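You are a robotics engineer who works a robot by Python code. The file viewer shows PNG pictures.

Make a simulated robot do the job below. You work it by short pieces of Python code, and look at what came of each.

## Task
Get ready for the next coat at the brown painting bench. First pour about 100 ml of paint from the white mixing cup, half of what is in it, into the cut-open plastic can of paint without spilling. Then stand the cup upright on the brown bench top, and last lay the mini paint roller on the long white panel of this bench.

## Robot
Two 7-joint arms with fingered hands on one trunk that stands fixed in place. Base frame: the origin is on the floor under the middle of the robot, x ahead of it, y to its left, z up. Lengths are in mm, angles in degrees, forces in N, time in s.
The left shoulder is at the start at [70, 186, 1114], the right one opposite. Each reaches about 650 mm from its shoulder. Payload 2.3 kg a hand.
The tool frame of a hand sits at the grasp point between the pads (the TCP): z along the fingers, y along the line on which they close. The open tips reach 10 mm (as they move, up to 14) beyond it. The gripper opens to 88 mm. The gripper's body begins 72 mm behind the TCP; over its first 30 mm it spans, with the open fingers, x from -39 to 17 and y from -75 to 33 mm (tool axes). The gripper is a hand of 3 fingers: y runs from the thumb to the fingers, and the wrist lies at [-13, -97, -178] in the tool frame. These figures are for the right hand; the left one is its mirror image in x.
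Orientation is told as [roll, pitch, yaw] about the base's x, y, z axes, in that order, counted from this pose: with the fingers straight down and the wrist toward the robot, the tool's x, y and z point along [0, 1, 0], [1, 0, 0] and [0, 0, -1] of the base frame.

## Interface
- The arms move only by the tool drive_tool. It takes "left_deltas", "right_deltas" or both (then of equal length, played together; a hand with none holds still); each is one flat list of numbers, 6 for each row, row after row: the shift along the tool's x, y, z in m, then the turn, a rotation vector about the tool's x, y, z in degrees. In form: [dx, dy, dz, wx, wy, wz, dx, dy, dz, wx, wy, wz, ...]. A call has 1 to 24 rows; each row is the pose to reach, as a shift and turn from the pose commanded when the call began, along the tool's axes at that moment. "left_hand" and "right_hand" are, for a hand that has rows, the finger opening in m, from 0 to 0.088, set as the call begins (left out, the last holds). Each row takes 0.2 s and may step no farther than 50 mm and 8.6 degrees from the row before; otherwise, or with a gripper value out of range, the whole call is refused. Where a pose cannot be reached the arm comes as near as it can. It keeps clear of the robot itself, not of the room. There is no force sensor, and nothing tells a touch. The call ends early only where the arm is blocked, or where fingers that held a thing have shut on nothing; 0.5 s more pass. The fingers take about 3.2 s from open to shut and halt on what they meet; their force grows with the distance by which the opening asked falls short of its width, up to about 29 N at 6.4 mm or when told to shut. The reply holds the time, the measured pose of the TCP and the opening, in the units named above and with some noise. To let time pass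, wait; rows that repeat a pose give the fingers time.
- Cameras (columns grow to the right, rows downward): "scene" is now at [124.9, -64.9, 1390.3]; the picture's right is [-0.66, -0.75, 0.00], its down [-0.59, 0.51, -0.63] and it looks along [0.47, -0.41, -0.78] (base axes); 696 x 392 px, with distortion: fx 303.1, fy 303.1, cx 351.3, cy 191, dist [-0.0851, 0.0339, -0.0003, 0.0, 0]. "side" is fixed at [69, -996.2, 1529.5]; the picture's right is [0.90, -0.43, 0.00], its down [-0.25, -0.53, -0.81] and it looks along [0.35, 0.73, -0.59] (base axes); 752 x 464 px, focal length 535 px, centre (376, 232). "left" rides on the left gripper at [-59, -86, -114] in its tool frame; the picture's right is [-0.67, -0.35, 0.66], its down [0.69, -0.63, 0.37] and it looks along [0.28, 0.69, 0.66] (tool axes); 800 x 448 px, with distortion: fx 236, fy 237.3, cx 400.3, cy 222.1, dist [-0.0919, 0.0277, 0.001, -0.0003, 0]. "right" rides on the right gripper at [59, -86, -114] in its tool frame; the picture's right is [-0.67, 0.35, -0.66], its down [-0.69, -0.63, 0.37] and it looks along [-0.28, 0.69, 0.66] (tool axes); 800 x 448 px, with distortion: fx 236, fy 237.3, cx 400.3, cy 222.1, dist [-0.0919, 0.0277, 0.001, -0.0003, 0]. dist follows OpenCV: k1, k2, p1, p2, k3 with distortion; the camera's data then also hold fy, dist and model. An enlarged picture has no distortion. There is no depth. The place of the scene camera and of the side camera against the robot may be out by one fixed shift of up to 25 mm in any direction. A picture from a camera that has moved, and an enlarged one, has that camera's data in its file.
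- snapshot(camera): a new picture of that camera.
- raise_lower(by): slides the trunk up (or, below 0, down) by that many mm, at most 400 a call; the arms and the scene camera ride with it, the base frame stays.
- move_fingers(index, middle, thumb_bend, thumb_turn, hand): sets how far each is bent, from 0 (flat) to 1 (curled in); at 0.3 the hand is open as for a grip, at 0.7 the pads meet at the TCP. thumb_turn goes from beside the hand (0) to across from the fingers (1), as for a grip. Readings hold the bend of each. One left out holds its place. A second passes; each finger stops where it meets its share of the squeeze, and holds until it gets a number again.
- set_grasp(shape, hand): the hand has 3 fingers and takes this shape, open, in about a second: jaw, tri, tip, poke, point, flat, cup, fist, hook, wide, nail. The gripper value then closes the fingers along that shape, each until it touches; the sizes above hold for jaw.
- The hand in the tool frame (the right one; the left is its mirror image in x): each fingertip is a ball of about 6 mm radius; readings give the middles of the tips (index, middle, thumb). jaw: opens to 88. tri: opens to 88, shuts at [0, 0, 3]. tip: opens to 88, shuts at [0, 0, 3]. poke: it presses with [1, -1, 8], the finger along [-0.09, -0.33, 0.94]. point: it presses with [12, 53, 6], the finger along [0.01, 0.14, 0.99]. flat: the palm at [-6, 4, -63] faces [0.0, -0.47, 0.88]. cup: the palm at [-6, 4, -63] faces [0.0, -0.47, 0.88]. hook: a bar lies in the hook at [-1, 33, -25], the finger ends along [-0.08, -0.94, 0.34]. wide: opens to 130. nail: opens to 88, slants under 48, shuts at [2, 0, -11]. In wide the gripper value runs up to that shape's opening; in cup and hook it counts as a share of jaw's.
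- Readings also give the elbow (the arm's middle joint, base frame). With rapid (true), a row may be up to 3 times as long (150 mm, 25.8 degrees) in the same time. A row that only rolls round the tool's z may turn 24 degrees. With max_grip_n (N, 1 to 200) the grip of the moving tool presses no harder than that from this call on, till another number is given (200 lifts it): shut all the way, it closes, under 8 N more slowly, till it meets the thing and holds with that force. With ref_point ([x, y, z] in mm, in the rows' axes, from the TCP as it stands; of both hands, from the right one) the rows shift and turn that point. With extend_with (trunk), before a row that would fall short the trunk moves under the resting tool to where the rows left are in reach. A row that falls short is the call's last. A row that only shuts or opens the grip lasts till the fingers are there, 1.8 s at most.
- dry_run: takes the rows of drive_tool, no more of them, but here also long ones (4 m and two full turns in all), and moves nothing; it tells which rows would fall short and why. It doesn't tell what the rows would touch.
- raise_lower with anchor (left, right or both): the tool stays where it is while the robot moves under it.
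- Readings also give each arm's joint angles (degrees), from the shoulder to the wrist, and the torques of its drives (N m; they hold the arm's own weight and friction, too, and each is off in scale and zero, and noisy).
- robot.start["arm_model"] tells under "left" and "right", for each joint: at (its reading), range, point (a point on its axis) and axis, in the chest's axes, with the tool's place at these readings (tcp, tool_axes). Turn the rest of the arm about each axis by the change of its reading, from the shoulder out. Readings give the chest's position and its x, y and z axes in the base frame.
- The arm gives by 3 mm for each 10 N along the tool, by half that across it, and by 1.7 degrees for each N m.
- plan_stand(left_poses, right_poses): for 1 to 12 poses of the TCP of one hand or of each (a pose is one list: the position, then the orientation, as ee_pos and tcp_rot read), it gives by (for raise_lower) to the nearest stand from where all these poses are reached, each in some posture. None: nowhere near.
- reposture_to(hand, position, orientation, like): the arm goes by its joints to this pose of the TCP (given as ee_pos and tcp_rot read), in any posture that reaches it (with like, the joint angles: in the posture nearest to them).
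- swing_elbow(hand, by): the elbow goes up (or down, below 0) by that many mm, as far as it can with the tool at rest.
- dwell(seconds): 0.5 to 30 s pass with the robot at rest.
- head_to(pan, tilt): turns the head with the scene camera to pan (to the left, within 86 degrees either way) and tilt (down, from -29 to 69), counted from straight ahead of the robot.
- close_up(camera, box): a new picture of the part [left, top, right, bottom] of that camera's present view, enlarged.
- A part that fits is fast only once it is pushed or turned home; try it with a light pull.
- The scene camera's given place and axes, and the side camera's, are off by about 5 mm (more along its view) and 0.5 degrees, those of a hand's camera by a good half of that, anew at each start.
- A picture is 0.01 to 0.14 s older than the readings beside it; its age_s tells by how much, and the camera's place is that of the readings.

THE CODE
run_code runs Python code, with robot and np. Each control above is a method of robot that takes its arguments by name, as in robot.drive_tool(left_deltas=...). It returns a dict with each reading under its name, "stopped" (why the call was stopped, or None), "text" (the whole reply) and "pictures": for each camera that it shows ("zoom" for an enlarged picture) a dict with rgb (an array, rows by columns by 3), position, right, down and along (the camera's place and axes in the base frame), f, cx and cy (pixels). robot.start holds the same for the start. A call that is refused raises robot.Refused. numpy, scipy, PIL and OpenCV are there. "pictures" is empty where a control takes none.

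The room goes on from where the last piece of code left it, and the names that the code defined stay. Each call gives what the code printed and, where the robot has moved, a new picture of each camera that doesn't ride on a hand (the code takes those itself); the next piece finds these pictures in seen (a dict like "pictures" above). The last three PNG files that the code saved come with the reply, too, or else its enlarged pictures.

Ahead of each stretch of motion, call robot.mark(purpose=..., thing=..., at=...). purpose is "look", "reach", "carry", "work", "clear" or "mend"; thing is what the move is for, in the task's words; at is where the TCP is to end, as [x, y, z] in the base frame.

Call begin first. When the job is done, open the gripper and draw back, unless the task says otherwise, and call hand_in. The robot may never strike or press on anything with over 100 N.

Request:
begin()

```text
The code runs in /workdir/runs/start0.
clock: 0.0
left_ee_pos: [395.7, -25.1, 1195.7]
left_tcp_rot: [-0.1, 0.0, 0.1]
left_gripper_width: 87.6
left_shape: jaw
left_bend: [0.3, 0.3, 0.3, 0.97]
left_fingertips: [[-3.7, 48.8, 1.9], [9.0, 50.1, 2.9], [0.5, -50.3, 0.9]]
left_joint angles: [146.2, 0.9, 77.8, 65.1, 112.2, 87.7, -118.2]
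left_joint torques: [4.39, 1.63, 1.21, -1.54, -0.28, -0.17, 0.09]
left_elbow: [201.8, 163.9, 1304.2]
right_ee_pos: [136.7, -384.6, 1193.8]
right_tcp_rot: [0.0, 0.1, 0.0]
right_gripper_width: 87.6
right_shape: jaw
right_bend: [0.3, 0.3, 0.3, 0.97]
right_fingertips: [[4.7, 49.0, 2.6], [-9.8, 50.6, 3.1], [0.5, -50.1, 1.3]]
right_joint angles: [167.3, -2.2, -112.3, 94.0, -133.7, 105.4, 73.6]
right_joint torques: [0.58, -2.47, -0.86, -2.22, 0.33, 0.14, 0.03]
right_elbow: [108.9, -199.2, 1338.0]
trunk travel left (down, up): [-672.0, 168.0]
chest position: [2.7, -2.6, 1113.0]
chest axes: [[1.0, 0.0, -0.0026], [0.0, 1.0, 0.0021], [0.0026, -0.0021, 1.0]]
head pan, tilt: [-41.1, 50.8]
at 0 s; pictures: scene, side
```

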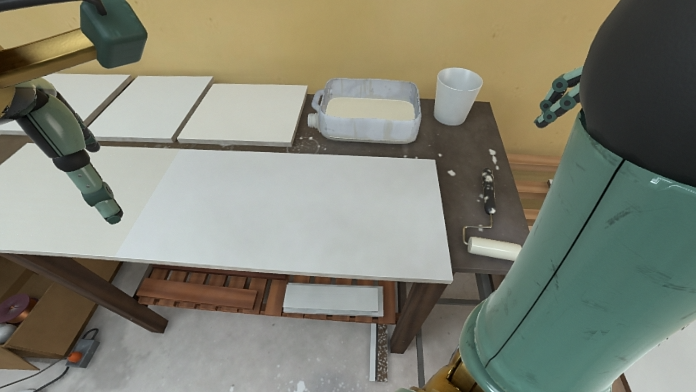

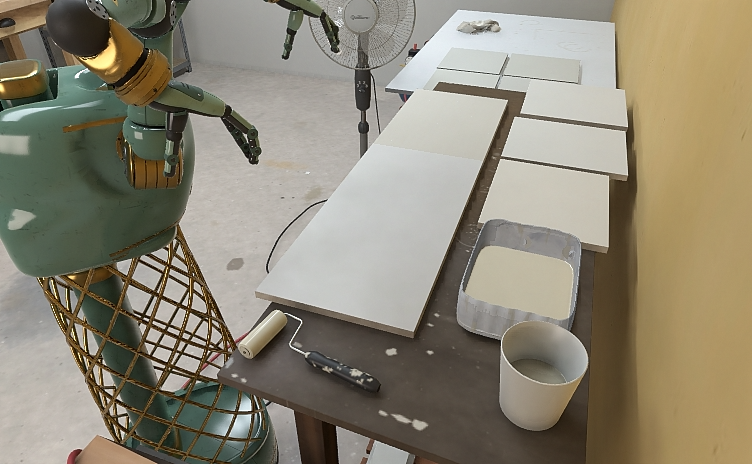

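```python
import json
from PIL import Image
s=robot.start
print(s.keys())
print(json.dumps(s['arm_model'],default=lambda o:np.array(o).tolist()))
for k,p in s['pictures'].items():
    print(k,{a:(b if a!='rgb' else b.shape) for a,b in p.items()})
def save(p,name): Image.fromarray(np.asarray(p['rgb']).astype('uint8')).save(name)
z1=robot.close_up(camera='side',box=[440,200,620,440])['pictures']['zoom']; save(z1,'z1.png')
z2=robot.close_up(camera='scene',box=[295,50,505,160])['pictures']['zoom']; save(z2,'z2.png')
z3=robot.close_up(camera='side',box=[210,280,430,420])['pictures']['zoom']; save(z3,'z3.png')
for p in (z1,z2,z3): print({a:(b if a!='rgb' else b.shape) for a,b in p.items()})
```

```text
dict_keys(['stopped', 'text', 'clock', 'left_ee_pos', 'left_tcp_rot', 'left_gripper_width', 'left_shape', 'left_bend', 'left_fingertips', 'left_joint angles', 'left_joint torques', 'left_elbow', 'right_ee_pos', 'right_tcp_rot', 'right_gripper_width', 'right_shape', 'right_bend', 'right_fingertips', 'right_joint angles', 'right_joint torques', 'right_elbow', 'trunk travel left (down, up)', 'chest position', 'chest axes', 'head pan, tilt', 'pictures', 'arm_model'])
{"left": {"at": [146.15, 0.92, 77.83, 65.13, 112.2, 87.71, -118.16], "range": [[-66.0, 170.0], [-23.0, 147.0], [-147.0, 147.0], [2.0, 144.0], [-164.0, 164.0], [-115.0, 115.0], [-172.0, 172.0]], "point": [[67.1, 134.6, -0.4], [67.1, 188.3, -0.5], [105.1, 189.5, 56.6], [198.2, 169.9, 187.5], [235.1, 120.3, 223.2], [292.6, -6.0, 260.2], [325.9, -6.2, 216.5]], "axis": [[0.0, -1.0, 0.0021], [-0.832, 0.0012, 0.5548], [-0.5547, -0.0179, -0.8319], [0.8114, 0.2096, -0.5456], [-0.4003, 0.8794, -0.2575], [0.7008, 0.4749, 0.5323], [-0.6059, 0.0025, 0.7955]], "slides": [false, false, false, false, false, false, false], "tcp": [390.4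, -19.3, 83.0], "tool_axes": [[-0.0011, 1.0, -0.004], [1.0, 0.0011, 0.0051], [0.0051, -0.004, -1.0]]}, "right": {"at": [167.34, -2.2, -112.32, 94.05, -133.69, 105.38, 73.59], "range": [[-66.0, 170.0], [-23.0, 147.0], [-147.0, 147.0], [2.0, 144.0], [-164.0, 164.0], [-115.0, 115.0], [-172.0, 172.0]], "point": [[67.1, -129.8, 0.2], [67.1, -183.6, 0.3], [81.9, -180.8, 67.2], [108.2, -195.6, 226.2], [87.1, -258.7, 252.2], [32.9, -391.5, 259.3], [66.2, -391.6, 215.5]], "axis": [[0.0, -1.0, 0.0021], [0.9763, -0.0005, -0.2166], [0.2164, 0.0405, 0.9755], [0.9063, -0.3798, -0.1853], [-0.3774, -0.9247, 0.0498], [0.7636, -0.2803, 0.5817], [0.6053, -0.003, -0.796]], "slides": [false, false, false, false, false, false, false], "tcp": [130.6, -379.4, 81.9], "tool_axes": [[0.0, 1.0, -0.0037], [1.0, 0.0, 0.0043], [0.0043, -0.0037, -1.0]]}}
scene {'position': array([ 124.9,  -64.9, 1390.3]), 'right': array([-6.570e-01, -7.539e-01,  1.000e-04]), 'down': array([-0.5859,  0.5104, -0.6295]), 'along': array([ 0.4745, -0.4136, -0.777 ]), 'f': 303.1, 'cx': 351.3, 'cy': 191.0, 'fy': 303.1, 'dist': array([-0.0851,  0.0339, -0.0003,  0.    ,  0.    ]), 'model': 'radial', 'age_s': 0.09, 'rgb': (392, 696, 3)}
right {'position': array([  52.6, -326. , 1308.1]), 'right': array([ 0.3474, -0.6712,  0.6549]), 'down': array([-0.6298, -0.6844, -0.3675]), 'along': array([ 0.6948, -0.2848, -0.6604]), 'f': 236.0, 'cx': 400.3, 'cy': 222.1, 'fy': 237.3, 'dist': array([-0.0919,  0.0277,  0.001 , -0.0003,  0.    ]), 'model': 'radial', 'age_s': 0.079, 'rgb': (448, 800, 3)}
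left {'position': array([ 312.9,  -82.4, 1310.5]), 'right': array([-0.3469, -0.6703, -0.656 ]), 'down': array([-0.6301,  0.6846, -0.3664]), 'along': array([ 0.6947,  0.2862, -0.6599]), 'f': 236.0, 'cx': 400.3, 'cy': 222.1, 'fy': 237.3, 'dist': array([-0.0919,  0.0277,  0.001 , -0.0003,  0.    ]), 'model': 'radial', 'age_s': 0.083, 'rgb': (448, 800, 3)}
side {'position': array([  69. , -996.2, 1529.5]), 'right': array([ 0.9038, -0.4279,  0.    ]), 'down': array([-0.2513, -0.5307, -0.8095]), 'along': array([ 0.3464,  0.7316, -0.5871]), 'f': 535.1, 'cx': 376.0, 'cy': 232.0, 'age_s': 0.09, 'rgb': (464, 752, 3)}
{'position': array([  69. , -996.2, 1529.5]), 'right': array([ 0.9038, -0.4279,  0.    ]), 'down': array([-0.2513, -0.5307, -0.8095]), 'along': array([ 0.3464,  0.7316, -0.5871]), 'f': 1034.6, 'cx': 78.3, 'cy': 61.9, 'age_s': 0.09, 'rgb': (464, 752, 3)}
{'position': array([ 124.9,  -64.9, 1390.3]), 'right': array([-6.570e-01, -7.539e-01,  1.000e-04]), 'down': array([-0.5859,  0.5104, -0.6295]), 'along': array([ 0.4745, -0.4136, -0.777 ]), 'f': 974.2, 'cx': 184.5, 'cy': 479.1, 'age_s': 0.09, 'rgb': (390, 696, 3)}
{'position': array([  69. , -996.2, 1529.5]), 'right': array([ 0.9038, -0.4279,  0.    ]), 'down': array([-0.2513, -0.5307, -0.8095]), 'along': array([ 0.3464,  0.7316, -0.5871]), 'f': 1773.6, 'cx': 561.6, 'cy': -159.1, 'age_s': 0.09, 'rgb': (464, 752, 3)}
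at 0 s; pictures: z1.png, z2.png, z3.png
```

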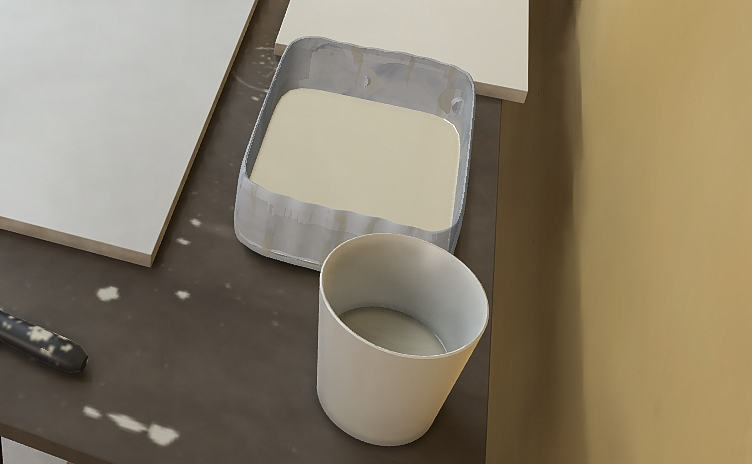

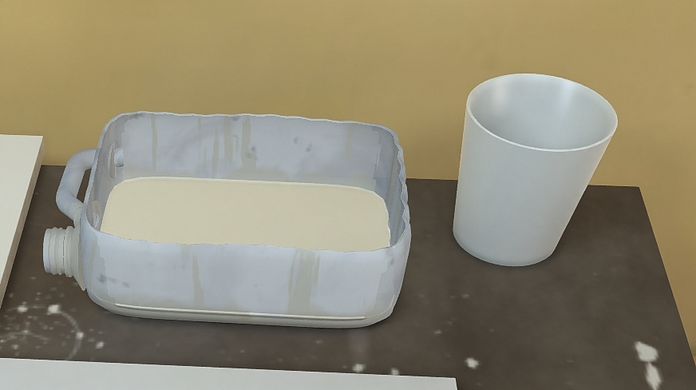

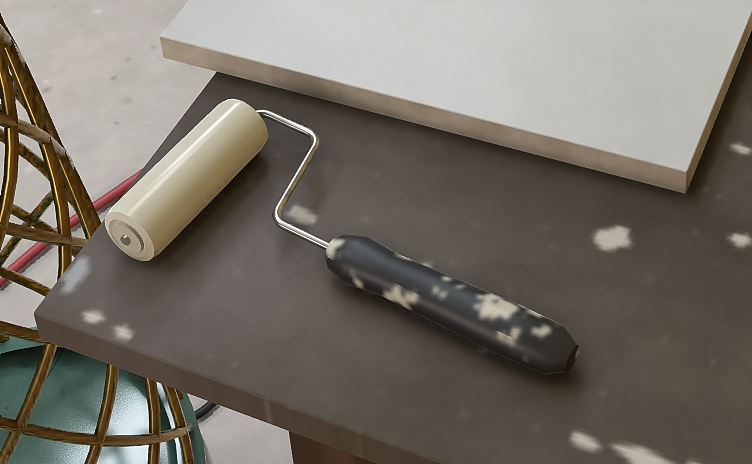

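```python
import cv2
from scipy.spatial.transform import Rotation as Rot
from scipy.optimize import least_squares
np.set_printoptions(precision=2,suppress=True,linewidth=160)
def ray(p,uv):
    x=(uv[0]-p['cx'])/p['f']; y=(uv[1]-p['cy'])/p.get('fy',p['f'])
    if 'dist' in p:
        K=np.array([[p['f'],0,p['cx']],[0,p.get('fy',p['f']),p['cy']],[0,0,1]])
        x,y=cv2.undistortPointsIter(np.array([[uv]],float),K,np.array(p['dist'],float),None,None,(3,100,1e-9))[0,0]
    d=x*p['right']+y*p['down']+p['along']
    return np.array(p['position'],float),d/np.linalg.norm(d)
def proj(p,X):
    X=np.atleast_2d(X)-p['position']
    z=X@p['along']; x=X@p['right']/z; y=X@p['down']/z
    if 'dist' in p:
        k1,k2,p1,p2,k3=p['dist']; r2=x*x+y*y; f=1+k1*r2+k2*r2**2+k3*r2**3
        x,y=x*f+2*p1*x*y+p2*(r2+2*x*x), y*f+p1*(r2+2*y*y)+2*p2*x*y
    return np.stack([p['cx']+p['f']*x,p['cy']+p.get('fy',p['f'])*y],1)
def onz(p,uv,z):
    o,d=ray(p,uv); return o+d*(z-o[2])/d[2]
def tri(*obs):
    A=np.zeros((3,3));b=np.zeros(3);rs=[ray(p,uv) for p,uv in obs]
    for o,d in rs:
        M=np.eye(3)-np.outer(d,d);A+=M;b+=M@o
    X=np.linalg.solve(A,b)
    return X,[round(float(np.linalg.norm(np.cross(X-o,d))),1) for o,d in rs]
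P0=s['pictures']
save(P0['right'],'r.png');save(P0['left'],'l.png')
z4=robot.close_up(camera='scene',box=[400,130,570,300])['pictures']['zoom']; save(z4,'z4.png')
```

```text
at 0 s; pictures: r.png, l.png, z4.png
```

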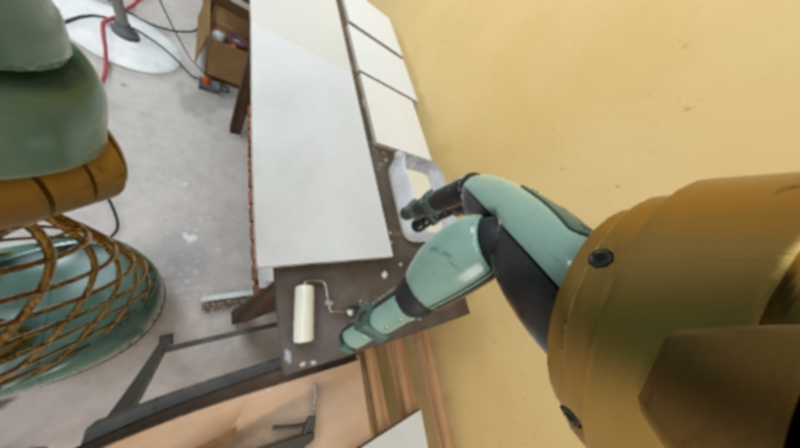

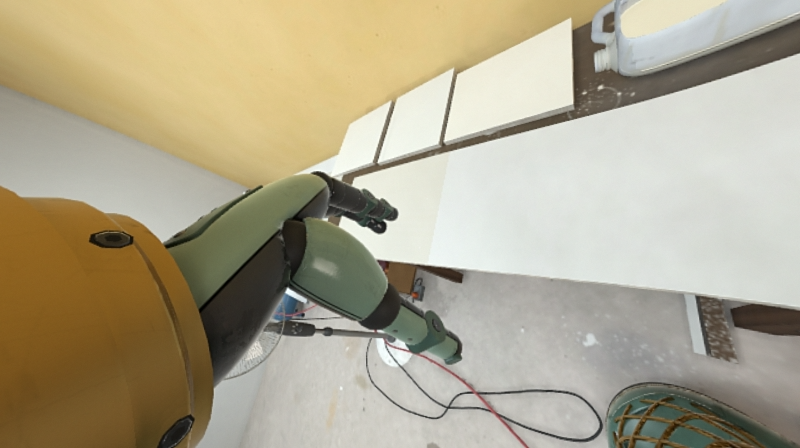

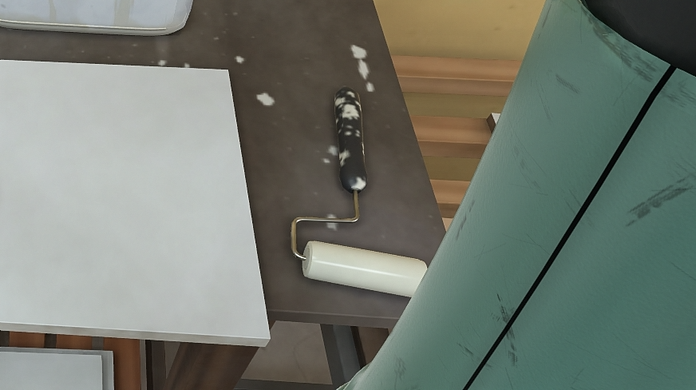

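```python
def zoom(cam,box,name=None):
    p=robot.close_up(camera=cam,box=box)['pictures']['zoom']
    if name: save(p,name)
    return p
zr=zoom('right',[240,230,440,380],'zr.png')
zl=zoom('left',[540,0,740,140],'zl.png')
zs=zoom('side',[140,0,380,190],'zs.png')
print(tri((z4,(265,99)),(z3,(612,238))))
print(tri((z4,(239,60)),(z1,(182,295))))
print(tri((z4,(228,70)),(z3,(686,172))))
print(tri((z4,(270,338)),(z3,(160,37))))
print(tri((z4,(358,51)),(z1,(163,435))))
print(tri((z4,(370,87)),(z1,(92,412))))
```

```text
(array([ 317.52, -515.64,  913.12]), [4.5, 4.5])
(array([ 369.06, -541.03,  912.03]), [4.6, 4.6])
(array([ 359.71, -506.51,  927.42]), [4.7, 4.7])
(array([ 165.58, -313.08,  928.82]), [4.5, 4.5])
(array([ 295.49, -642.87,  913.3 ]), [4.4, 4.4])
(array([ 259.45, -606.17,  913.63]), [4.8, 4.8])
at 0 s; pictures: zr.png, zl.png, zs.png
```

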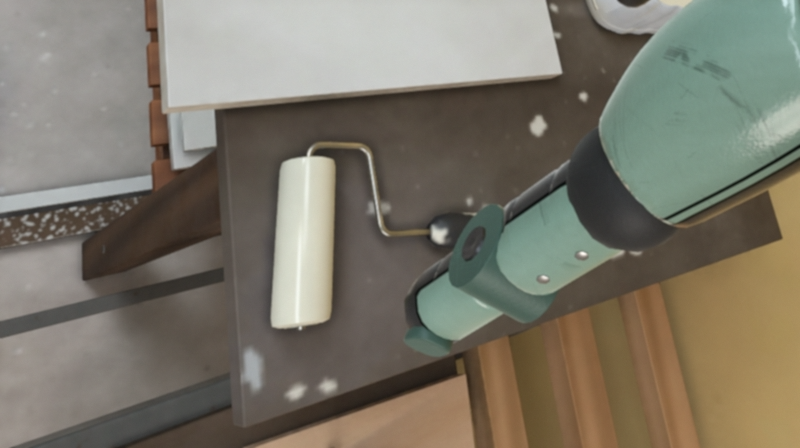

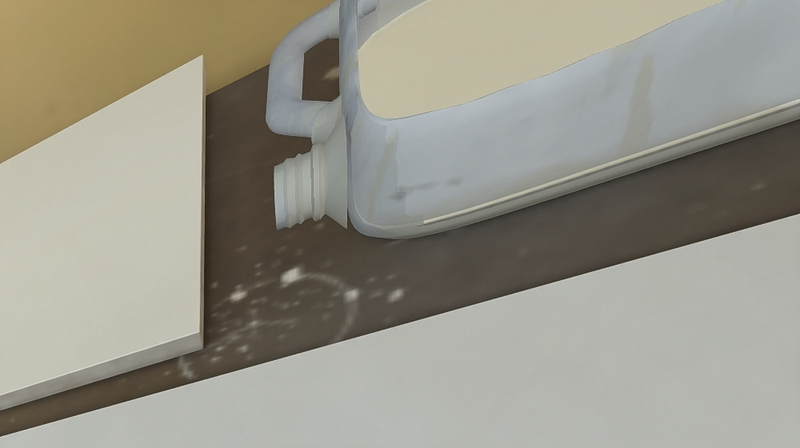

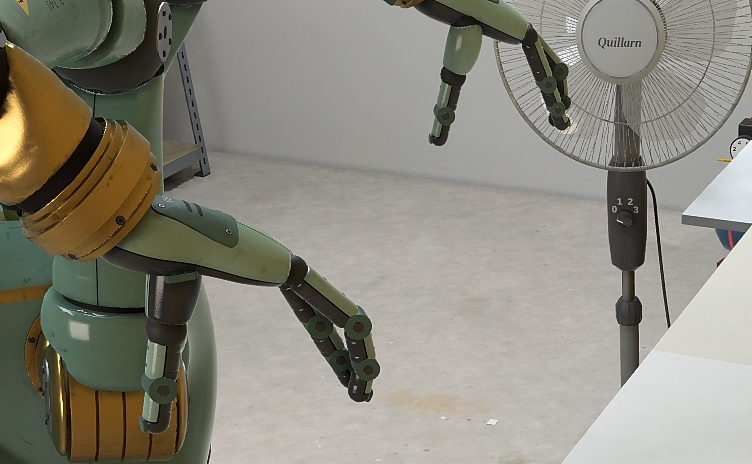

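```python
R0=np.array([[0,1,0],[1,0,0],[0,0,-1]],float).T
def Rof(rpy): return Rot.from_euler('xyz',rpy,degrees=True).as_matrix()@R0
def rpyof(R): return Rot.from_matrix(R@R0.T).as_euler('xyz',degrees=True)
def tips(r,h): return np.array(r[h+'_ee_pos'])+np.array(r[h+'_fingertips'])@Rof(r[h+'_tcp_rot']).T
def draw(p,pts,name,lines=(),col=(255,0,0),scale=1):
    im=np.ascontiguousarray(np.asarray(p['rgb']).astype('uint8')).copy()
    if scale!=1: im=cv2.resize(im,None,fx=scale,fy=scale,interpolation=cv2.INTER_CUBIC)
    if len(pts):
        for u in proj(p,np.array(pts)): cv2.circle(im,tuple(int(round(a*scale)) for a in u),2,col,-1)
    for L in lines:
        cv2.polylines(im,[np.round(proj(p,np.array(L))*scale*16).astype(np.int32)],False,col,1,cv2.LINE_AA,4)
    Image.fromarray(im).save(name)
T=np.vstack([tips(s,'left'),tips(s,'right')]);print(T)
draw(zs,T,'a.png')
za=zoom('scene',[40,110,180,240]);draw(za,T,'b.png')
zb=zoom('scene',[500,60,620,140]);draw(zb,T,'c.png')
print(proj(zs,T),proj(za,T),proj(zb,T))
```

```text
[[ 444.51  -28.72 1193.81]
 [ 445.78  -16.02 1192.78]
 [ 345.4   -24.69 1194.8 ]
 [ 185.7  -379.9  1191.11]
 [ 187.29 -394.4  1190.61]
 [  86.6  -384.1  1192.59]]
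[[565.1  142.24]
 [560.68 138.64]
 [443.14 157.33]
 [359.56 410.39]
 [369.96 422.94]
 [165.96 453.23]] [[ 358.44  108.24]
 [ 317.54  125.64]
 [ 435.58  293.94]
 [1605.07   47.71]
 [1619.49   30.55]
 [1918.6   190.78]] [[-1763.27   411.41]
 [-1828.51   439.18]
 [-1640.18   707.68]
 [  225.66   314.84]
 [  248.68   287.46]
 [  725.88   543.11]]
at 0 s; pictures: a.png, b.png, c.png
```

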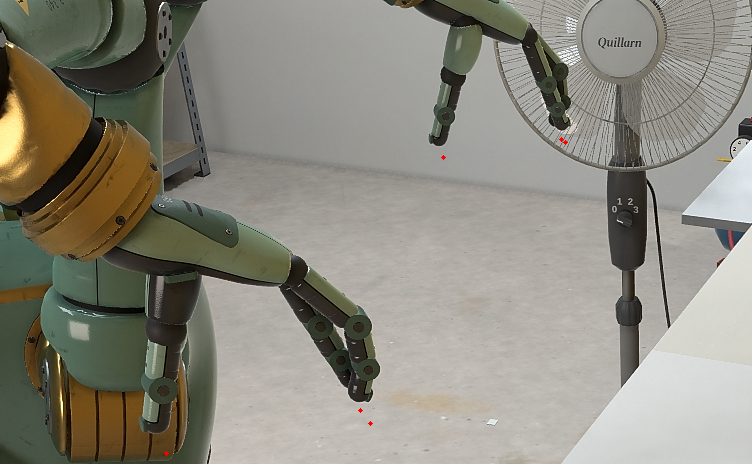

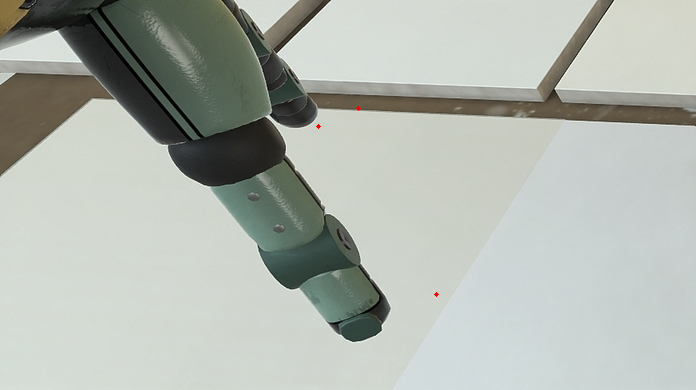

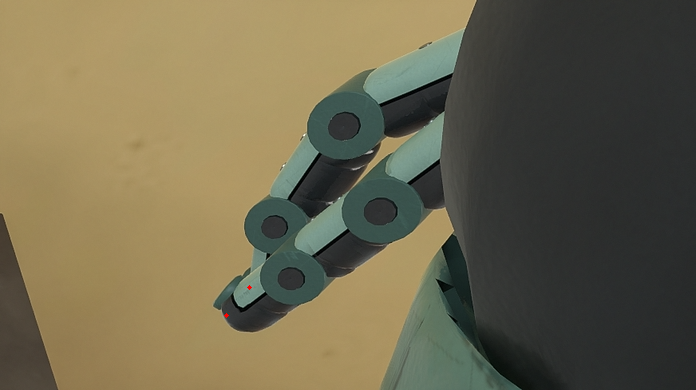

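```python
for p,c in ((z1,'side'),(z3,'side'),(zs,'side'),(z2,'scene'),(z4,'scene'),(za,'scene'),(zb,'scene'),(zr,'right'),(zl,'left')): p['cam']=c
for c in P0: P0[c]['cam']=c
F={'A':[(z4,(265,99)),(z3,(612,238)),(zr,(538,126))],
'B':[(z4,(239,60)),(z1,(182,295)),(zr,(584,96))],
'C':[(z4,(358,51)),(z1,(163,435))],
'D':[(z4,(370,87)),(z1,(92,412))],
'bn':[(z3,(35,314)),(zr,(245,427))],
'E':[(z3,(93,317)),(zr,(296,391))],'F':[(z3,(123,332)),(zr,(328,385))],
'bf':[(z2,(639,187)),(zr,(781,238))],
'G':[(zl,(291,275)),(z2,(52,309))],'H':[(zl,(351,295)),(z2,(78,335))],'I':[(zl,(396,294)),(z2,(104,341))],'J':[(zl,(238,295)),(z2,(23,308))],
'pf':[(z4,(228,70)),(z3,(686,172)),(zr,(562,73))],
'pn':[(z4,(270,338)),(z3,(160,37)),(zr,(167,108))],
'sn':[(zl,(199,332)),(z1,(275,43))],
'sf':[(zl,(202,55)),(z1,(527,91)),(z2,(43,136))]}
K=[(zs,(437,138),T[2]),(zs,(153,424),T[5]),(zs,(360,392),T[4]),(zs,(563,122),T[0]),(za,(364,310),T[2]),(za,(296,108),T[1]),(zb,(250,308),T[3])]
cams=['scene','side','left','right']
def corr(p,x):
    i=cams.index(p['cam']); q=dict(p); Rc=np.stack([p['right'],p['down'],p['along']],1)
    d=x[3+6*i:6+6*i]; w=x[6+6*i:9+6*i]
    q['position']=np.array(p['position'])+Rc@d+(x[:3] if i<2 else 0)
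    Rn=Rc@Rot.from_rotvec(w,degrees=True).as_matrix()
    q['right'],q['down'],q['along']=Rn.T
    return q
names=list(F)
def res(x):
    r=list(x[:3]/15)
    for i in range(4):
        sc=1 if i<2 else .55
        r+=list(x[3+6*i:6+6*i]/(np.array([3,3,5])*sc))+list(x[6+6*i:9+6*i]/(.35*sc))
    for j,n in enumerate(names):
        X=x[28+3*j:31+3*j]
        for p,uv in F[n]: r+=list((proj(corr(p,x),X)[0]-uv)/1.3)
        if n not in('pf','pn','sn','sf'): r.append((X[2]-x[27])/.3)
    for p,uv,X in K:
        sg=1.2*p['f']/np.linalg.norm(X-p['position'])+1
        r+=list((proj(corr(p,x),X)[0]-uv)/sg)
    return np.array(r)
x0=np.concatenate([np.zeros(27),[913]]+[tri(*F[n])[0] for n in names])
sol=least_squares(res,x0);CX=sol.x
print(sol.cost,CX[:3],CX[3:27].reshape(4,6),CX[27])
cov=np.linalg.inv(sol.jac.T@sol.jac);sd=np.sqrt(np.diag(cov));print(sd[27:31])
for j,n in enumerate(names): print(n,CX[28+3*j:31+3*j])
print(res(CX)[27:])
```

```text
63.74576437813072 [  2.79  -8.28 -12.11] [[ 0.17  0.17 -0.46  0.63 -0.26 -0.13]
 [ 0.52  0.5   0.49 -0.02 -0.16 -0.11]
 [-1.22  1.87  5.24 -0.42 -0.29 -0.03]
 [-0.86  0.39 -3.01 -0.03 -0.2  -0.08]] 904.373725963709
[1.7  1.26 1.59 1.72]
A [ 322.09 -525.6   904.39]
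B [ 373.67 -550.96  904.37]
C [ 300.72 -652.4   904.41]
D [ 264.85 -616.04  904.42]
bn [  78.7  -457.52  904.28]
E [ 101.22 -470.12  904.35]
F [ 110.88 -483.67  904.39]
bf [ 416.13 -825.2   904.37]
G [ 612.94 -363.47  904.4 ]
H [ 577.13 -360.24  904.4 ]
I [ 560.19 -366.72  904.33]
J [ 628.23 -346.56  904.37]
pf [ 364.23 -516.18  918.98]
pn [ 169.94 -323.76  918.03]
sn [ 617.3  -312.59  917.99]
sf [ 787.5  -481.55  918.72]
[ 0.29 -0.05 -0.02  0.23 -0.16 -0.5   0.05  0.52 -0.53  0.34 -0.18 -0.78  0.   -0.01 -0.15  0.56  0.19  0.16  0.13 -0.6   0.08 -0.2   0.44  0.16 -0.31 -0.57
  0.54  0.22 -0.32  0.4  -0.32 -0.11  0.51 -0.07  0.38 -0.04 -0.3   0.29  0.06  0.01  0.3   0.34 -0.13 -0.   -0.5   0.8   1.43 -0.84  0.08 -0.44  0.41  1.13
 -0.36  0.08  0.75 -1.17 -2.33  1.3  -0.15  0.04  0.28  0.11 -0.38 -0.    0.16 -0.31 -0.    0.07 -0.26 -0.15 -0.65 -0.78 -1.09  0.53  0.19 -0.43  0.18  0.21
  0.35 -0.32 -0.46  0.1   0.02 -0.29  0.99  0.07  0.58 -0.27  0.66 -0.19  0.07  0.78 -0.85  0.37  4.88 -2.8  -5.89  3.77  0.23  0.18]
at 0 s; pictures: none, as the robot has not moved
```

```python
K[5]=(za,(296,108),T[0])
sol=least_squares(res,x0);CX=sol.x
print(sol.cost,CX[:3],CX[3:27].reshape(4,6),CX[27])
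for j,n in enumerate(names): print(n,CX[28+3*j:31+3*j])
print(res(CX)[-14:])
def Z(cam,box,name=None):
    p=zoom(cam,box,name);p['cam']=cam;return corr(p,CX)
c1=Z('side',[470,310,620,440],'c1.png')
c2=Z('scene',[410,60,510,130],'c2.png')
```

```text
17.095956924515065 [  3.68  -9.8  -13.42] [[ 0.43 -1.23  1.96  0.63 -0.02  0.11]
 [-0.93  0.32  2.38  0.06 -0.2   0.04]
 [-0.07  1.08  2.85 -0.29 -0.08  0.06]
 [-0.33  0.85 -2.23 -0.16 -0.14  0.01]] 906.1204597528675
A [ 320.4  -526.37  906.14]
B [ 371.53 -551.78  906.12]
C [ 298.82 -652.58  906.15]
D [ 263.29 -616.25  906.15]
bn [  78.45 -457.9   906.03]
E [ 100.84 -470.52  906.1 ]
F [ 110.42 -484.04  906.14]
bf [ 412.26 -824.29  906.13]
G [ 609.41 -367.12  906.14]
H [ 573.75 -363.79  906.15]
I [ 556.84 -370.21  906.08]
J [ 624.7  -350.31  906.11]
pf [ 362.28 -517.15  920.71]
pn [ 169.69 -325.07  920.07]
sn [ 613.39 -315.77  920.41]
sf [ 781.56 -484.51  921.25]
[ 0.39 -0.25  0.46 -0.2   0.01  0.62 -0.99  0.28 -0.18 -0.3  -0.1   0.57  0.29  0.29]
at 0 s; pictures: c1.png, c2.png
```

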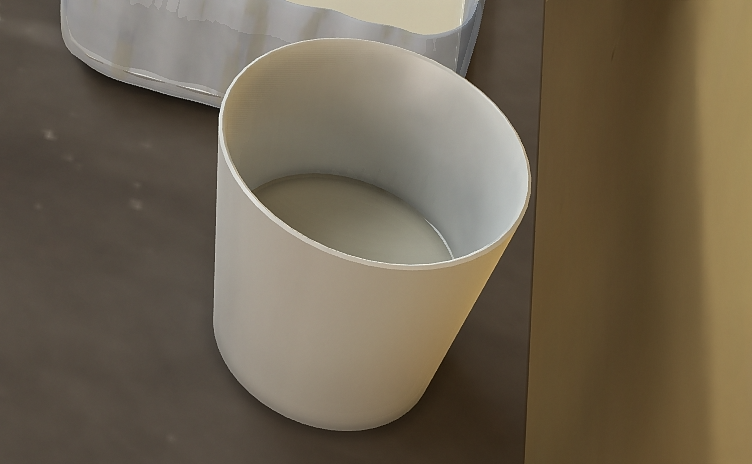

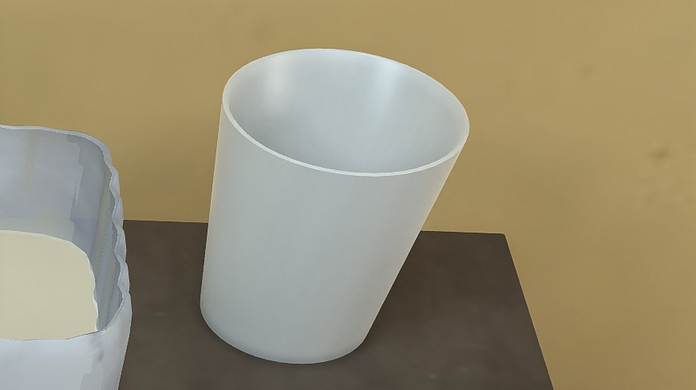

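```python
ZB=906.1
rim1=[(219,125),(235,80),(280,47),(340,38),(400,47),(460,74),(510,123),(531,178),(515,227),(470,260),(410,270),(350,261),(290,233),(245,192)]
rim2=[(222,100),(240,69),(280,52),(320,48),(380,56),(430,76),(469,126),(455,154),(420,171),(375,176),(320,171),(270,153),(235,126)]
bot1=[(215,340),(235,378),(280,413),(345,431),(390,423),(415,404)]
bot2=[(202,315),(220,339),(260,358),(305,364),(340,358),(360,345)]
def rc(x):
    cx,cy,H,Rt,Rb=x;r=[]
    for p,L in((c1,rim1),(c2,rim2)):
        r+=[np.linalg.norm(onz(p,u,ZB+H)[:2]-[cx,cy])-Rt for u in L]
    for p,L in((c1,bot1),(c2,bot2)):
        r+=[np.linalg.norm(onz(p,u,ZB+1)[:2]-[cx,cy])-Rb for u in L]
    return r
so=least_squares(rc,[420,-720,110,45,35]);print(so.x,np.array(rc(so.x)))
cx,cy,H,Rt,Rb=so.x
def circ(c,r,R=np.eye(3),n=72):
    t=np.linspace(0,2*np.pi,n);return np.array(c)+np.stack([r*np.cos(t),r*np.sin(t),0*t],1)@R.T
liq=[(254,190),(280,178),(315,173),(360,180),(400,198),(430,222),(452,254)]
def rl(x):
    h=x[0];return [np.linalg.norm(onz(c1,u,ZB+h)[:2]-[cx,cy])-(Rb+(Rt-Rb)*h/H-1.7) for u in liq]
sl=least_squares(rl,[50]);print(sl.x,np.array(rl(sl.x)));h=sl.x[0]
L=[circ([cx,cy,ZB+H],Rt),circ([cx,cy,ZB+1],Rb),circ([cx,cy,ZB+h],Rb+(Rt-Rb)*h/H-1.7)]
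draw(c1,[],'a.png',L);draw(c2,[],'b.png',L)
```

```text
[ 446.98 -687.51  105.29   51.96   40.86] [-0.76 -0.99 -0.42 -0.4   0.08  0.54  0.08  0.39 -0.07  0.01 -0.02 -0.02 -0.39 -0.75 -0.12 -0.76 -0.12  0.42  0.58  0.59  0.19  0.36  0.62  0.27  0.89  0.29
 -0.49 -0.79 -0.56 -0.78 -0.24 -0.07 -0.53 -0.63  0.75  0.8   0.9   0.91  0.24]
[40.99] [-0.93 -0.4   0.2   0.44  0.42  0.16 -0.46]
at 0 s; pictures: a.png, b.png
```

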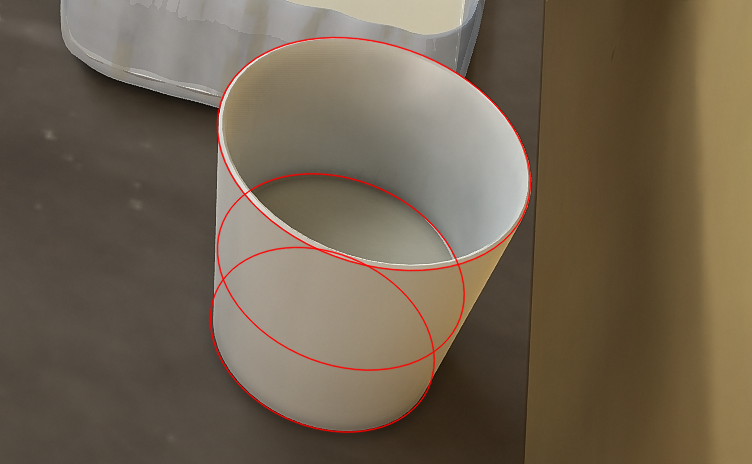

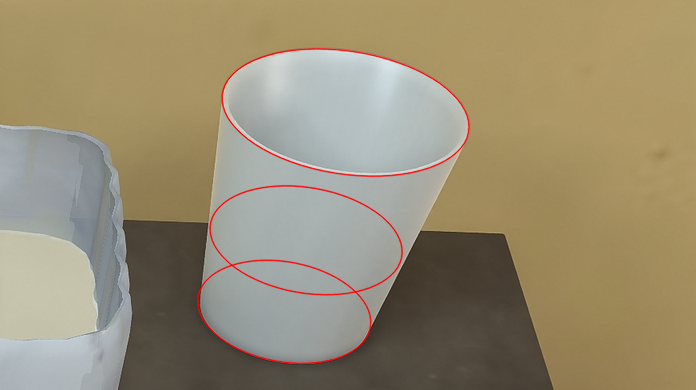

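```python
k1=Z('side',[445,210,600,345],'k1.png')
k2=Z('scene',[300,68,430,150],'k2.png')
k3=Z('right',[370,135,490,255],'k3.png')
```

```text
at 0 s; pictures: k1.png, k2.png, k3.png
```

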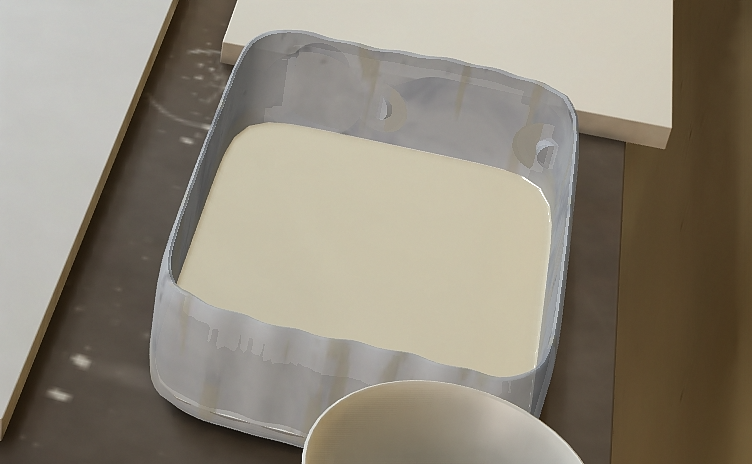

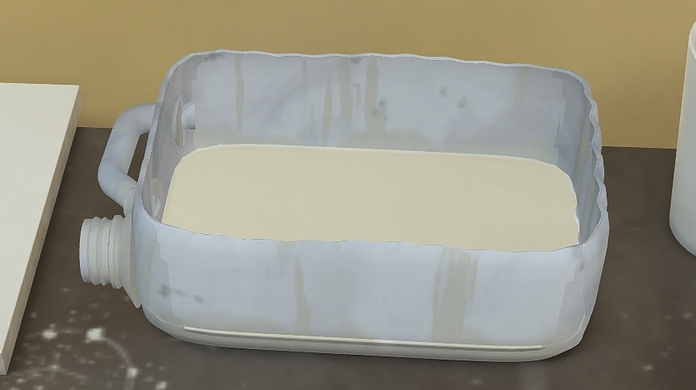

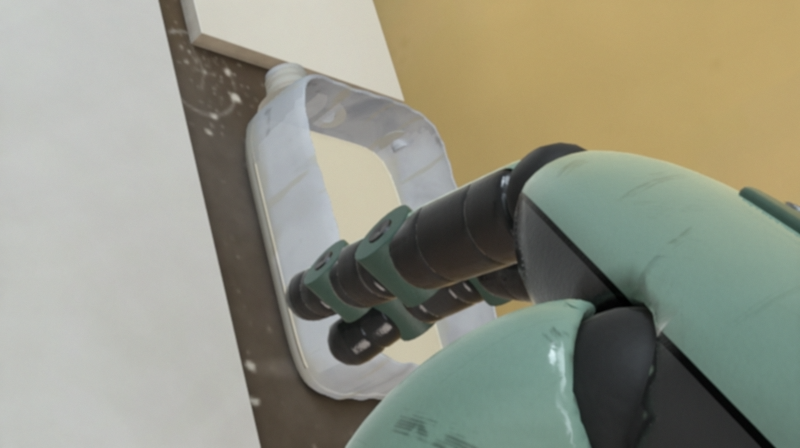

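```python
cr1=[(250,42),(290,31),(360,45),(440,58),(520,77),(565,97),(578,130),(570,220),(556,330),(535,370),(500,377),(430,358),(350,340),(270,321),(200,300),(168,265),(180,210),(215,115)]
cr2=[(190,55),(230,50),(320,55),(420,57),(520,66),(575,75),(597,120),(605,190),(603,228),(570,247),(480,250),(380,243),(280,240),(190,230),(145,212),(138,185),(155,120),(168,72)]
def sdrr(P,c,a,b,r,ang):
    q=(P[:2]-c)@Rot.from_euler('z',ang,degrees=True).as_matrix()[:2,:2]
    d=np.abs(q)-[a-r,b-r];return np.linalg.norm(np.maximum(d,0))+min(max(d),0)-r
def rk(x): return [sdrr(onz(p,u,ZB+x[6]),x[:2],*x[2:6]) for p,L in((k1,cr1),(k2,cr2)) for u in L]
sk=least_squares(rk,[540,-540,100,80,25,45,70]);print(sk.x,np.array(rk(sk.x)));CAN=sk.x
lq1=[(240,133),(280,124),(400,146),(500,169),(545,198),(549,260),(539,350),(185,265),(212,180)]
lq2=[(165,205),(180,163),(225,146),(350,149),(500,157),(560,170),(577,210)]
def rk2(x): return [sdrr(onz(p,u,ZB+x[6]),x[:2],*x[2:6]) for p,L in((k1,lq1),(k2,lq2)) for u in L]
print(least_squares(rk2,[540,-540,100,80,25,45,20]).x)
Z3=corr(z3,CX);Z4=corr(z4,CX);ZR=corr(zr,CX)
print('handle end',tri((Z3,(574,357)),(Z4,(346,90))))
print('wire in',tri((Z3,(328,246)),(Z4,(356,190)),(ZR,(430,232))))
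print('bend1',tri((Z3,(278,219)),(Z4,(356,219)),(ZR,(386,233))))
print('bend2',tri((Z3,(316,139)),(Z4,(295,220)),(ZR,(367,148))))
print('axle end',tri((Z3,(125,240)),(ZR,(300,327))))
print('axle in',tri((Z4,(305,259)),(ZR,(308,158))))
```

```text
[ 560.71 -510.63  109.73   80.82   29.7    43.81   73.23] [ 0.41  0.75 -1.13  1.59 -0.99  0.24  0.92  2.08  1.68  1.73  0.8  -2.79 -1.73 -1.25 -2.04 -1.39  0.74  1.42  0.08 -1.2  -2.1   0.46 -3.95  0.22  2.27  2.85
  1.65 -0.95  1.13 -0.11  1.62 -2.27 -1.61  0.28  0.28  0.31]
[ 560.37 -511.84  111.73   82.21   34.35   44.54   13.99]
handle end (array([ 273.3 , -584.48,  916.18]), [0.6, 0.6])
wire in (array([ 201.6 , -486.77,  918.26]), [0.1, 0.4, 0.3])
bend1 (array([ 186.05, -462.37,  917.67]), [0.8, 0.9, 0.5])
bend2 (array([ 217.76, -423.27,  918.53]), [0.1, 0.6, 0.5])
axle end (array([ 122.27, -448.52,  921.49]), [0.1, 0.1])
axle in (array([ 191.31, -398.14,  920.08]), [0.7, 0.7])
at 0 s; pictures: none, as the robot has not moved
```

```python
CUP=np.array([cx,cy,ZB])
def vol(th,wall=1.7,base=3.,H=H,Rt=Rt,Rb=Rb,dh=0):
    z=np.linspace(base,H,2001);r=Rb+(Rt-Rb)*z/H-wall;t=np.radians(th)
    x0=(Rt-wall)-((H-z)*np.cos(t)+dh)/np.sin(t)
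    q=np.clip(x0/r,-1,1);A=r*r*(np.arccos(q)-q*np.sqrt(1-q*q));return A.mean()*(H-base)/1000
def vup(h,wall=1.7,base=3.):
    z=np.linspace(base,h,500);r=Rb+(Rt-Rb)*z/H-wall;return (np.pi*r*r).mean()*(h-base)/1000
print(vup(41),[(hh,round(vup(hh))) for hh in (20,22,24)])
print([(t,round(vol(t))) for t in range(46,76,2)])
AM=s['arm_model']['right']
CH=np.array(s['chest position']);CA=np.array(s['chest axes']).T
LIM=np.array(AM['range'])
def fk(q,dz=0):
    R=np.eye(3);t=np.zeros(3);pts=[]
    for i in range(7):
        a=np.array(AM['axis'][i]);a=a/np.linalg.norm(a);p=np.array(AM['point'][i])
        pts.append(R@p+t)
        Ri=Rot.from_rotvec(a*np.radians(q[i]-AM['at'][i])).as_matrix()
        t=t+R@(p-Ri@p);R=R@Ri
    W=lambda X:np.array(X)@CA.T+CH+[0,0,dz]
    return W(R@np.array(AM['tcp'])+t),CA@R@np.array(AM['tool_axes']).T,W(pts)
def ik(p,R,q0,dz=0,w=0.01):
    def f(q):
        P,Rq,_=fk(q,dz);return np.concatenate([P-p,3*Rot.from_matrix(Rq@R.T).as_rotvec(degrees=True),w*(q-q0)])
    so=least_squares(f,np.clip(q0,LIM[:,0]+1,LIM[:,1]-1),bounds=(LIM[:,0],LIM[:,1]))
    return so.x,np.linalg.norm(so.fun[:6])
q0=np.array(s['right_joint angles']);print(fk(q0))
def RZ(a): return Rot.from_euler('z',a,degrees=True).as_matrix()
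def RA(ax,a): ax=np.array(ax,float);return Rot.from_rotvec(ax/np.linalg.norm(ax)*a,degrees=True).as_matrix()
def Rside(az,pitch): return RZ(az)@RA([0,1,0],pitch)@np.array([[0,0,1],[0,-1,0],[1,0,0]],float).T
for az in(-15,-25,-35):
  for pt in(8,15,22):
    R=Rside(az,pt);p=CUP+[0,0,50]
    r=robot.plan_stand(right_poses=[list(p)+list(rpyof(R))])
    wr=p+R@[-13,-97,-178]
    print(az,pt,wr,np.linalg.norm((wr-[70,-186,1114])[:2]),r['text'][:200])
```

```text
205.53751787081563 [(20, 87), (22, 98), (24, 109)]
[(46, 297), (48, 275), (50, 252), (52, 230), (54, 207), (56, 186), (58, 165), (60, 146), (62, 127), (64, 110), (66, 93), (68, 78), (70, 64), (72, 50), (74, 38)]
(array([ 133.61, -382.18, 1193.84]), array([[-0.,  1.,  0.],
       [ 1.,  0., -0.],
       [-0.,  0., -1.]]), array([[  69.8 , -132.4 , 1112.75],
       [  69.8 , -186.2 , 1112.74],
       [  84.82, -183.54, 1179.6 ],
       [ 111.65, -198.68, 1338.48],
       [  90.68, -261.82, 1364.47],
       [  36.57, -394.66, 1371.58],
       [  69.71, -394.66, 1327.66]]))
-15 8 [ 300.07 -547.72  968.  ] 428.69445598802406 by: None
-15 15 [ 302.76 -548.44  989.61] 430.744991318191 by: None
-15 22 [ 307.96 -549.84 1010.73] 434.74787340103336 by: None
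-25 8 [ 326.58 -524.34  968.  ] 424.6247488765002 by: None
-25 15 [ 329.1  -525.51  989.61] 427.0830938238137 by: None
-25 22 [ 333.98 -527.79 1010.73] 431.8654868765807 by: None
-35 8 [ 356.74 -505.91  968.  ] 429.609583056123 by: None
-35 15 [ 359.02 -507.5   989.61] 432.3149601151386 by: None
-35 22 [ 363.43 -510.6  1010.73] 437.56834858745435 by: None
at 0 s; pictures: scene, side
```

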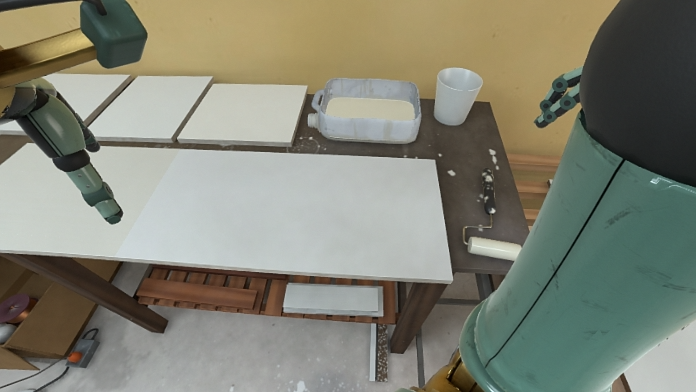

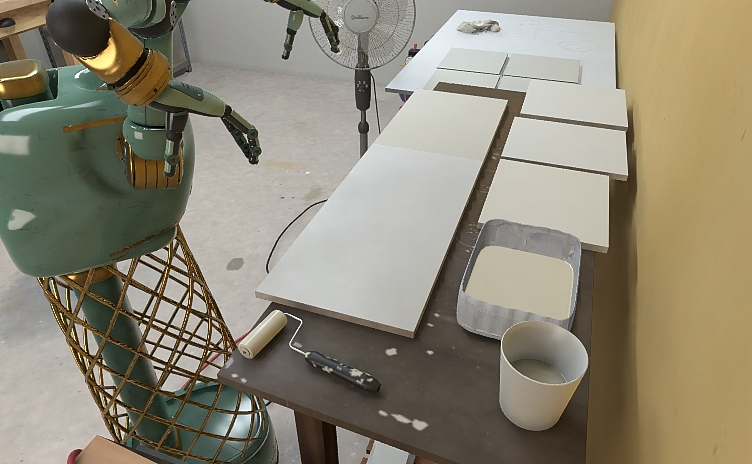

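```python
for j4 in (2,5,10,15,20,25,30,40,50,60):
    q=q0.copy();q[3]=j4;P,R,pts=fk(q);print(j4,np.linalg.norm(pts[5]-pts[1]))
P,R,pts=fk(q0);print(R.T@(pts[5]-P))
rad=np.array([377,-501.5,0]);rad/=np.linalg.norm(rad)
for back in(0,3,6,10,15,20,30,50):
  out=[]
  for pt in(0,8,15):
    R=Rside(-25,pt);p=CUP+[0,0,50]-rad*back
    r=robot.plan_stand(right_poses=[list(p)+list(rpyof(R))]);out.append(r['text'])
  print(back,out)
```

```text
2 440.7202749267586
5 441.574464161684
10 442.3264473715675
15 442.2377412724671
20 441.3085153695124
25 439.54054681244645
30 436.93721718852584
40 429.2459838306073
50 418.2936538003352
60 404.16405275634
[ -12.76  -96.94 -177.78]
0 ['by: None', 'by: None', 'by: None']
3 ['by: None', 'by: None', 'by: None']
6 ['by: -200.0', 'by: None', 'by: None']
10 ['by: -200.0', 'by: -100.0', 'by: -100.0']
15 ['by: -200.0', 'by: -100.0', 'by: -100.0']
20 ['by: -200.0', 'by: -100.0', 'by: -100.0']
30 ['by: -200.0', 'by: -100.0', 'by: -100.0']
50 ['by: -200.0', 'by: -100.0', 'by: -100.0']
at 0 s; pictures: scene, side
```

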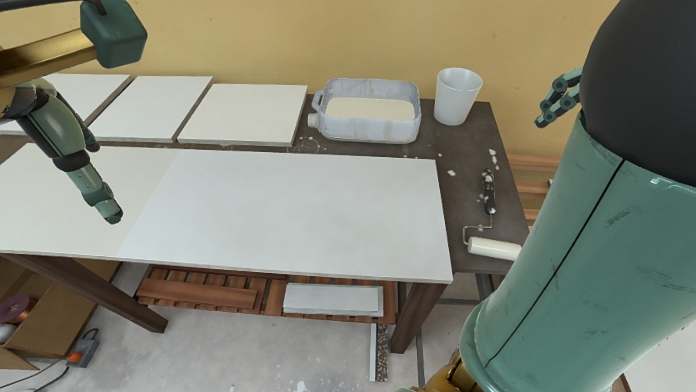

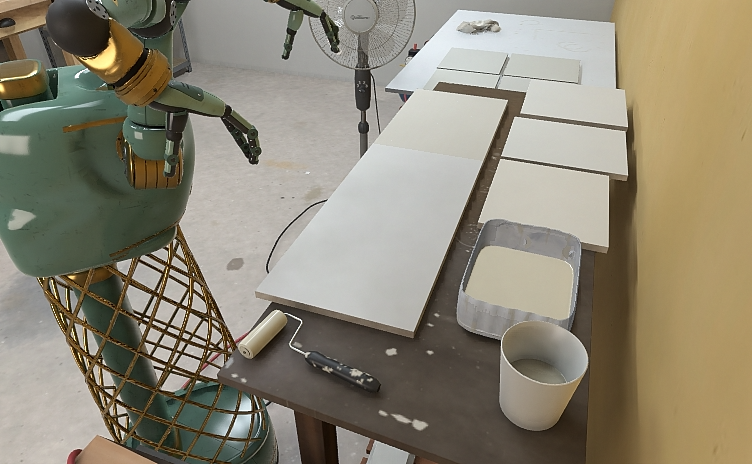

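```python
pc=np.array(s['right_ee_pos']);Rc=Rof(s['right_tcp_rot'])
def rows(poses,p0=None,Rr=None):
    p0=pc if p0 is None else p0;Rr=Rc if Rr is None else Rr;o=[]
    for p,R in poses: o+=list(Rr.T@(np.array(p)-p0)/1000)+list(Rot.from_matrix(Rr.T@R).as_rotvec(degrees=True))
    return [float(a) for a in o]
for ex in(0,5,10,15):
    R=Rside(-25,13);p=CUP+[0,0,150]+rad*ex
    r=robot.dry_run(right_deltas=rows([(p-rad*100+[0,0,20],R),(p,R)]));print(ex,r['text'])
print(r.keys())
```

```text
0 every row is in reach
right fingertips at the last pose, as now bent (base frame): [[428.0, -732.0, 1062.0], [426.0, -732.0, 1048.0], [468.0, -641.0, 1057.0]]
5 every row is in reach
right fingertips at the last pose, as now bent (base frame): [[431.0, -736.0, 1062.0], [429.0, -736.0, 1048.0], [471.0, -645.0, 1057.0]]
10 every row is in reach
right fingertips at the last pose, as now bent (base frame): [[434.0, -740.0, 1062.0], [432.0, -740.0, 1048.0], [474.0, -649.0, 1057.0]]
15 every row is in reach
right fingertips at the last pose, as now bent (base frame): [[437.0, -744.0, 1062.0], [435.0, -744.0, 1048.0], [477.0, -653.0, 1057.0]]
dict_keys(['stopped', 'text', 'every row is in reach', 'right fingertips at the last pose, as now bent (base frame)', 'pictures'])
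at 0 s; pictures: scene, side
```

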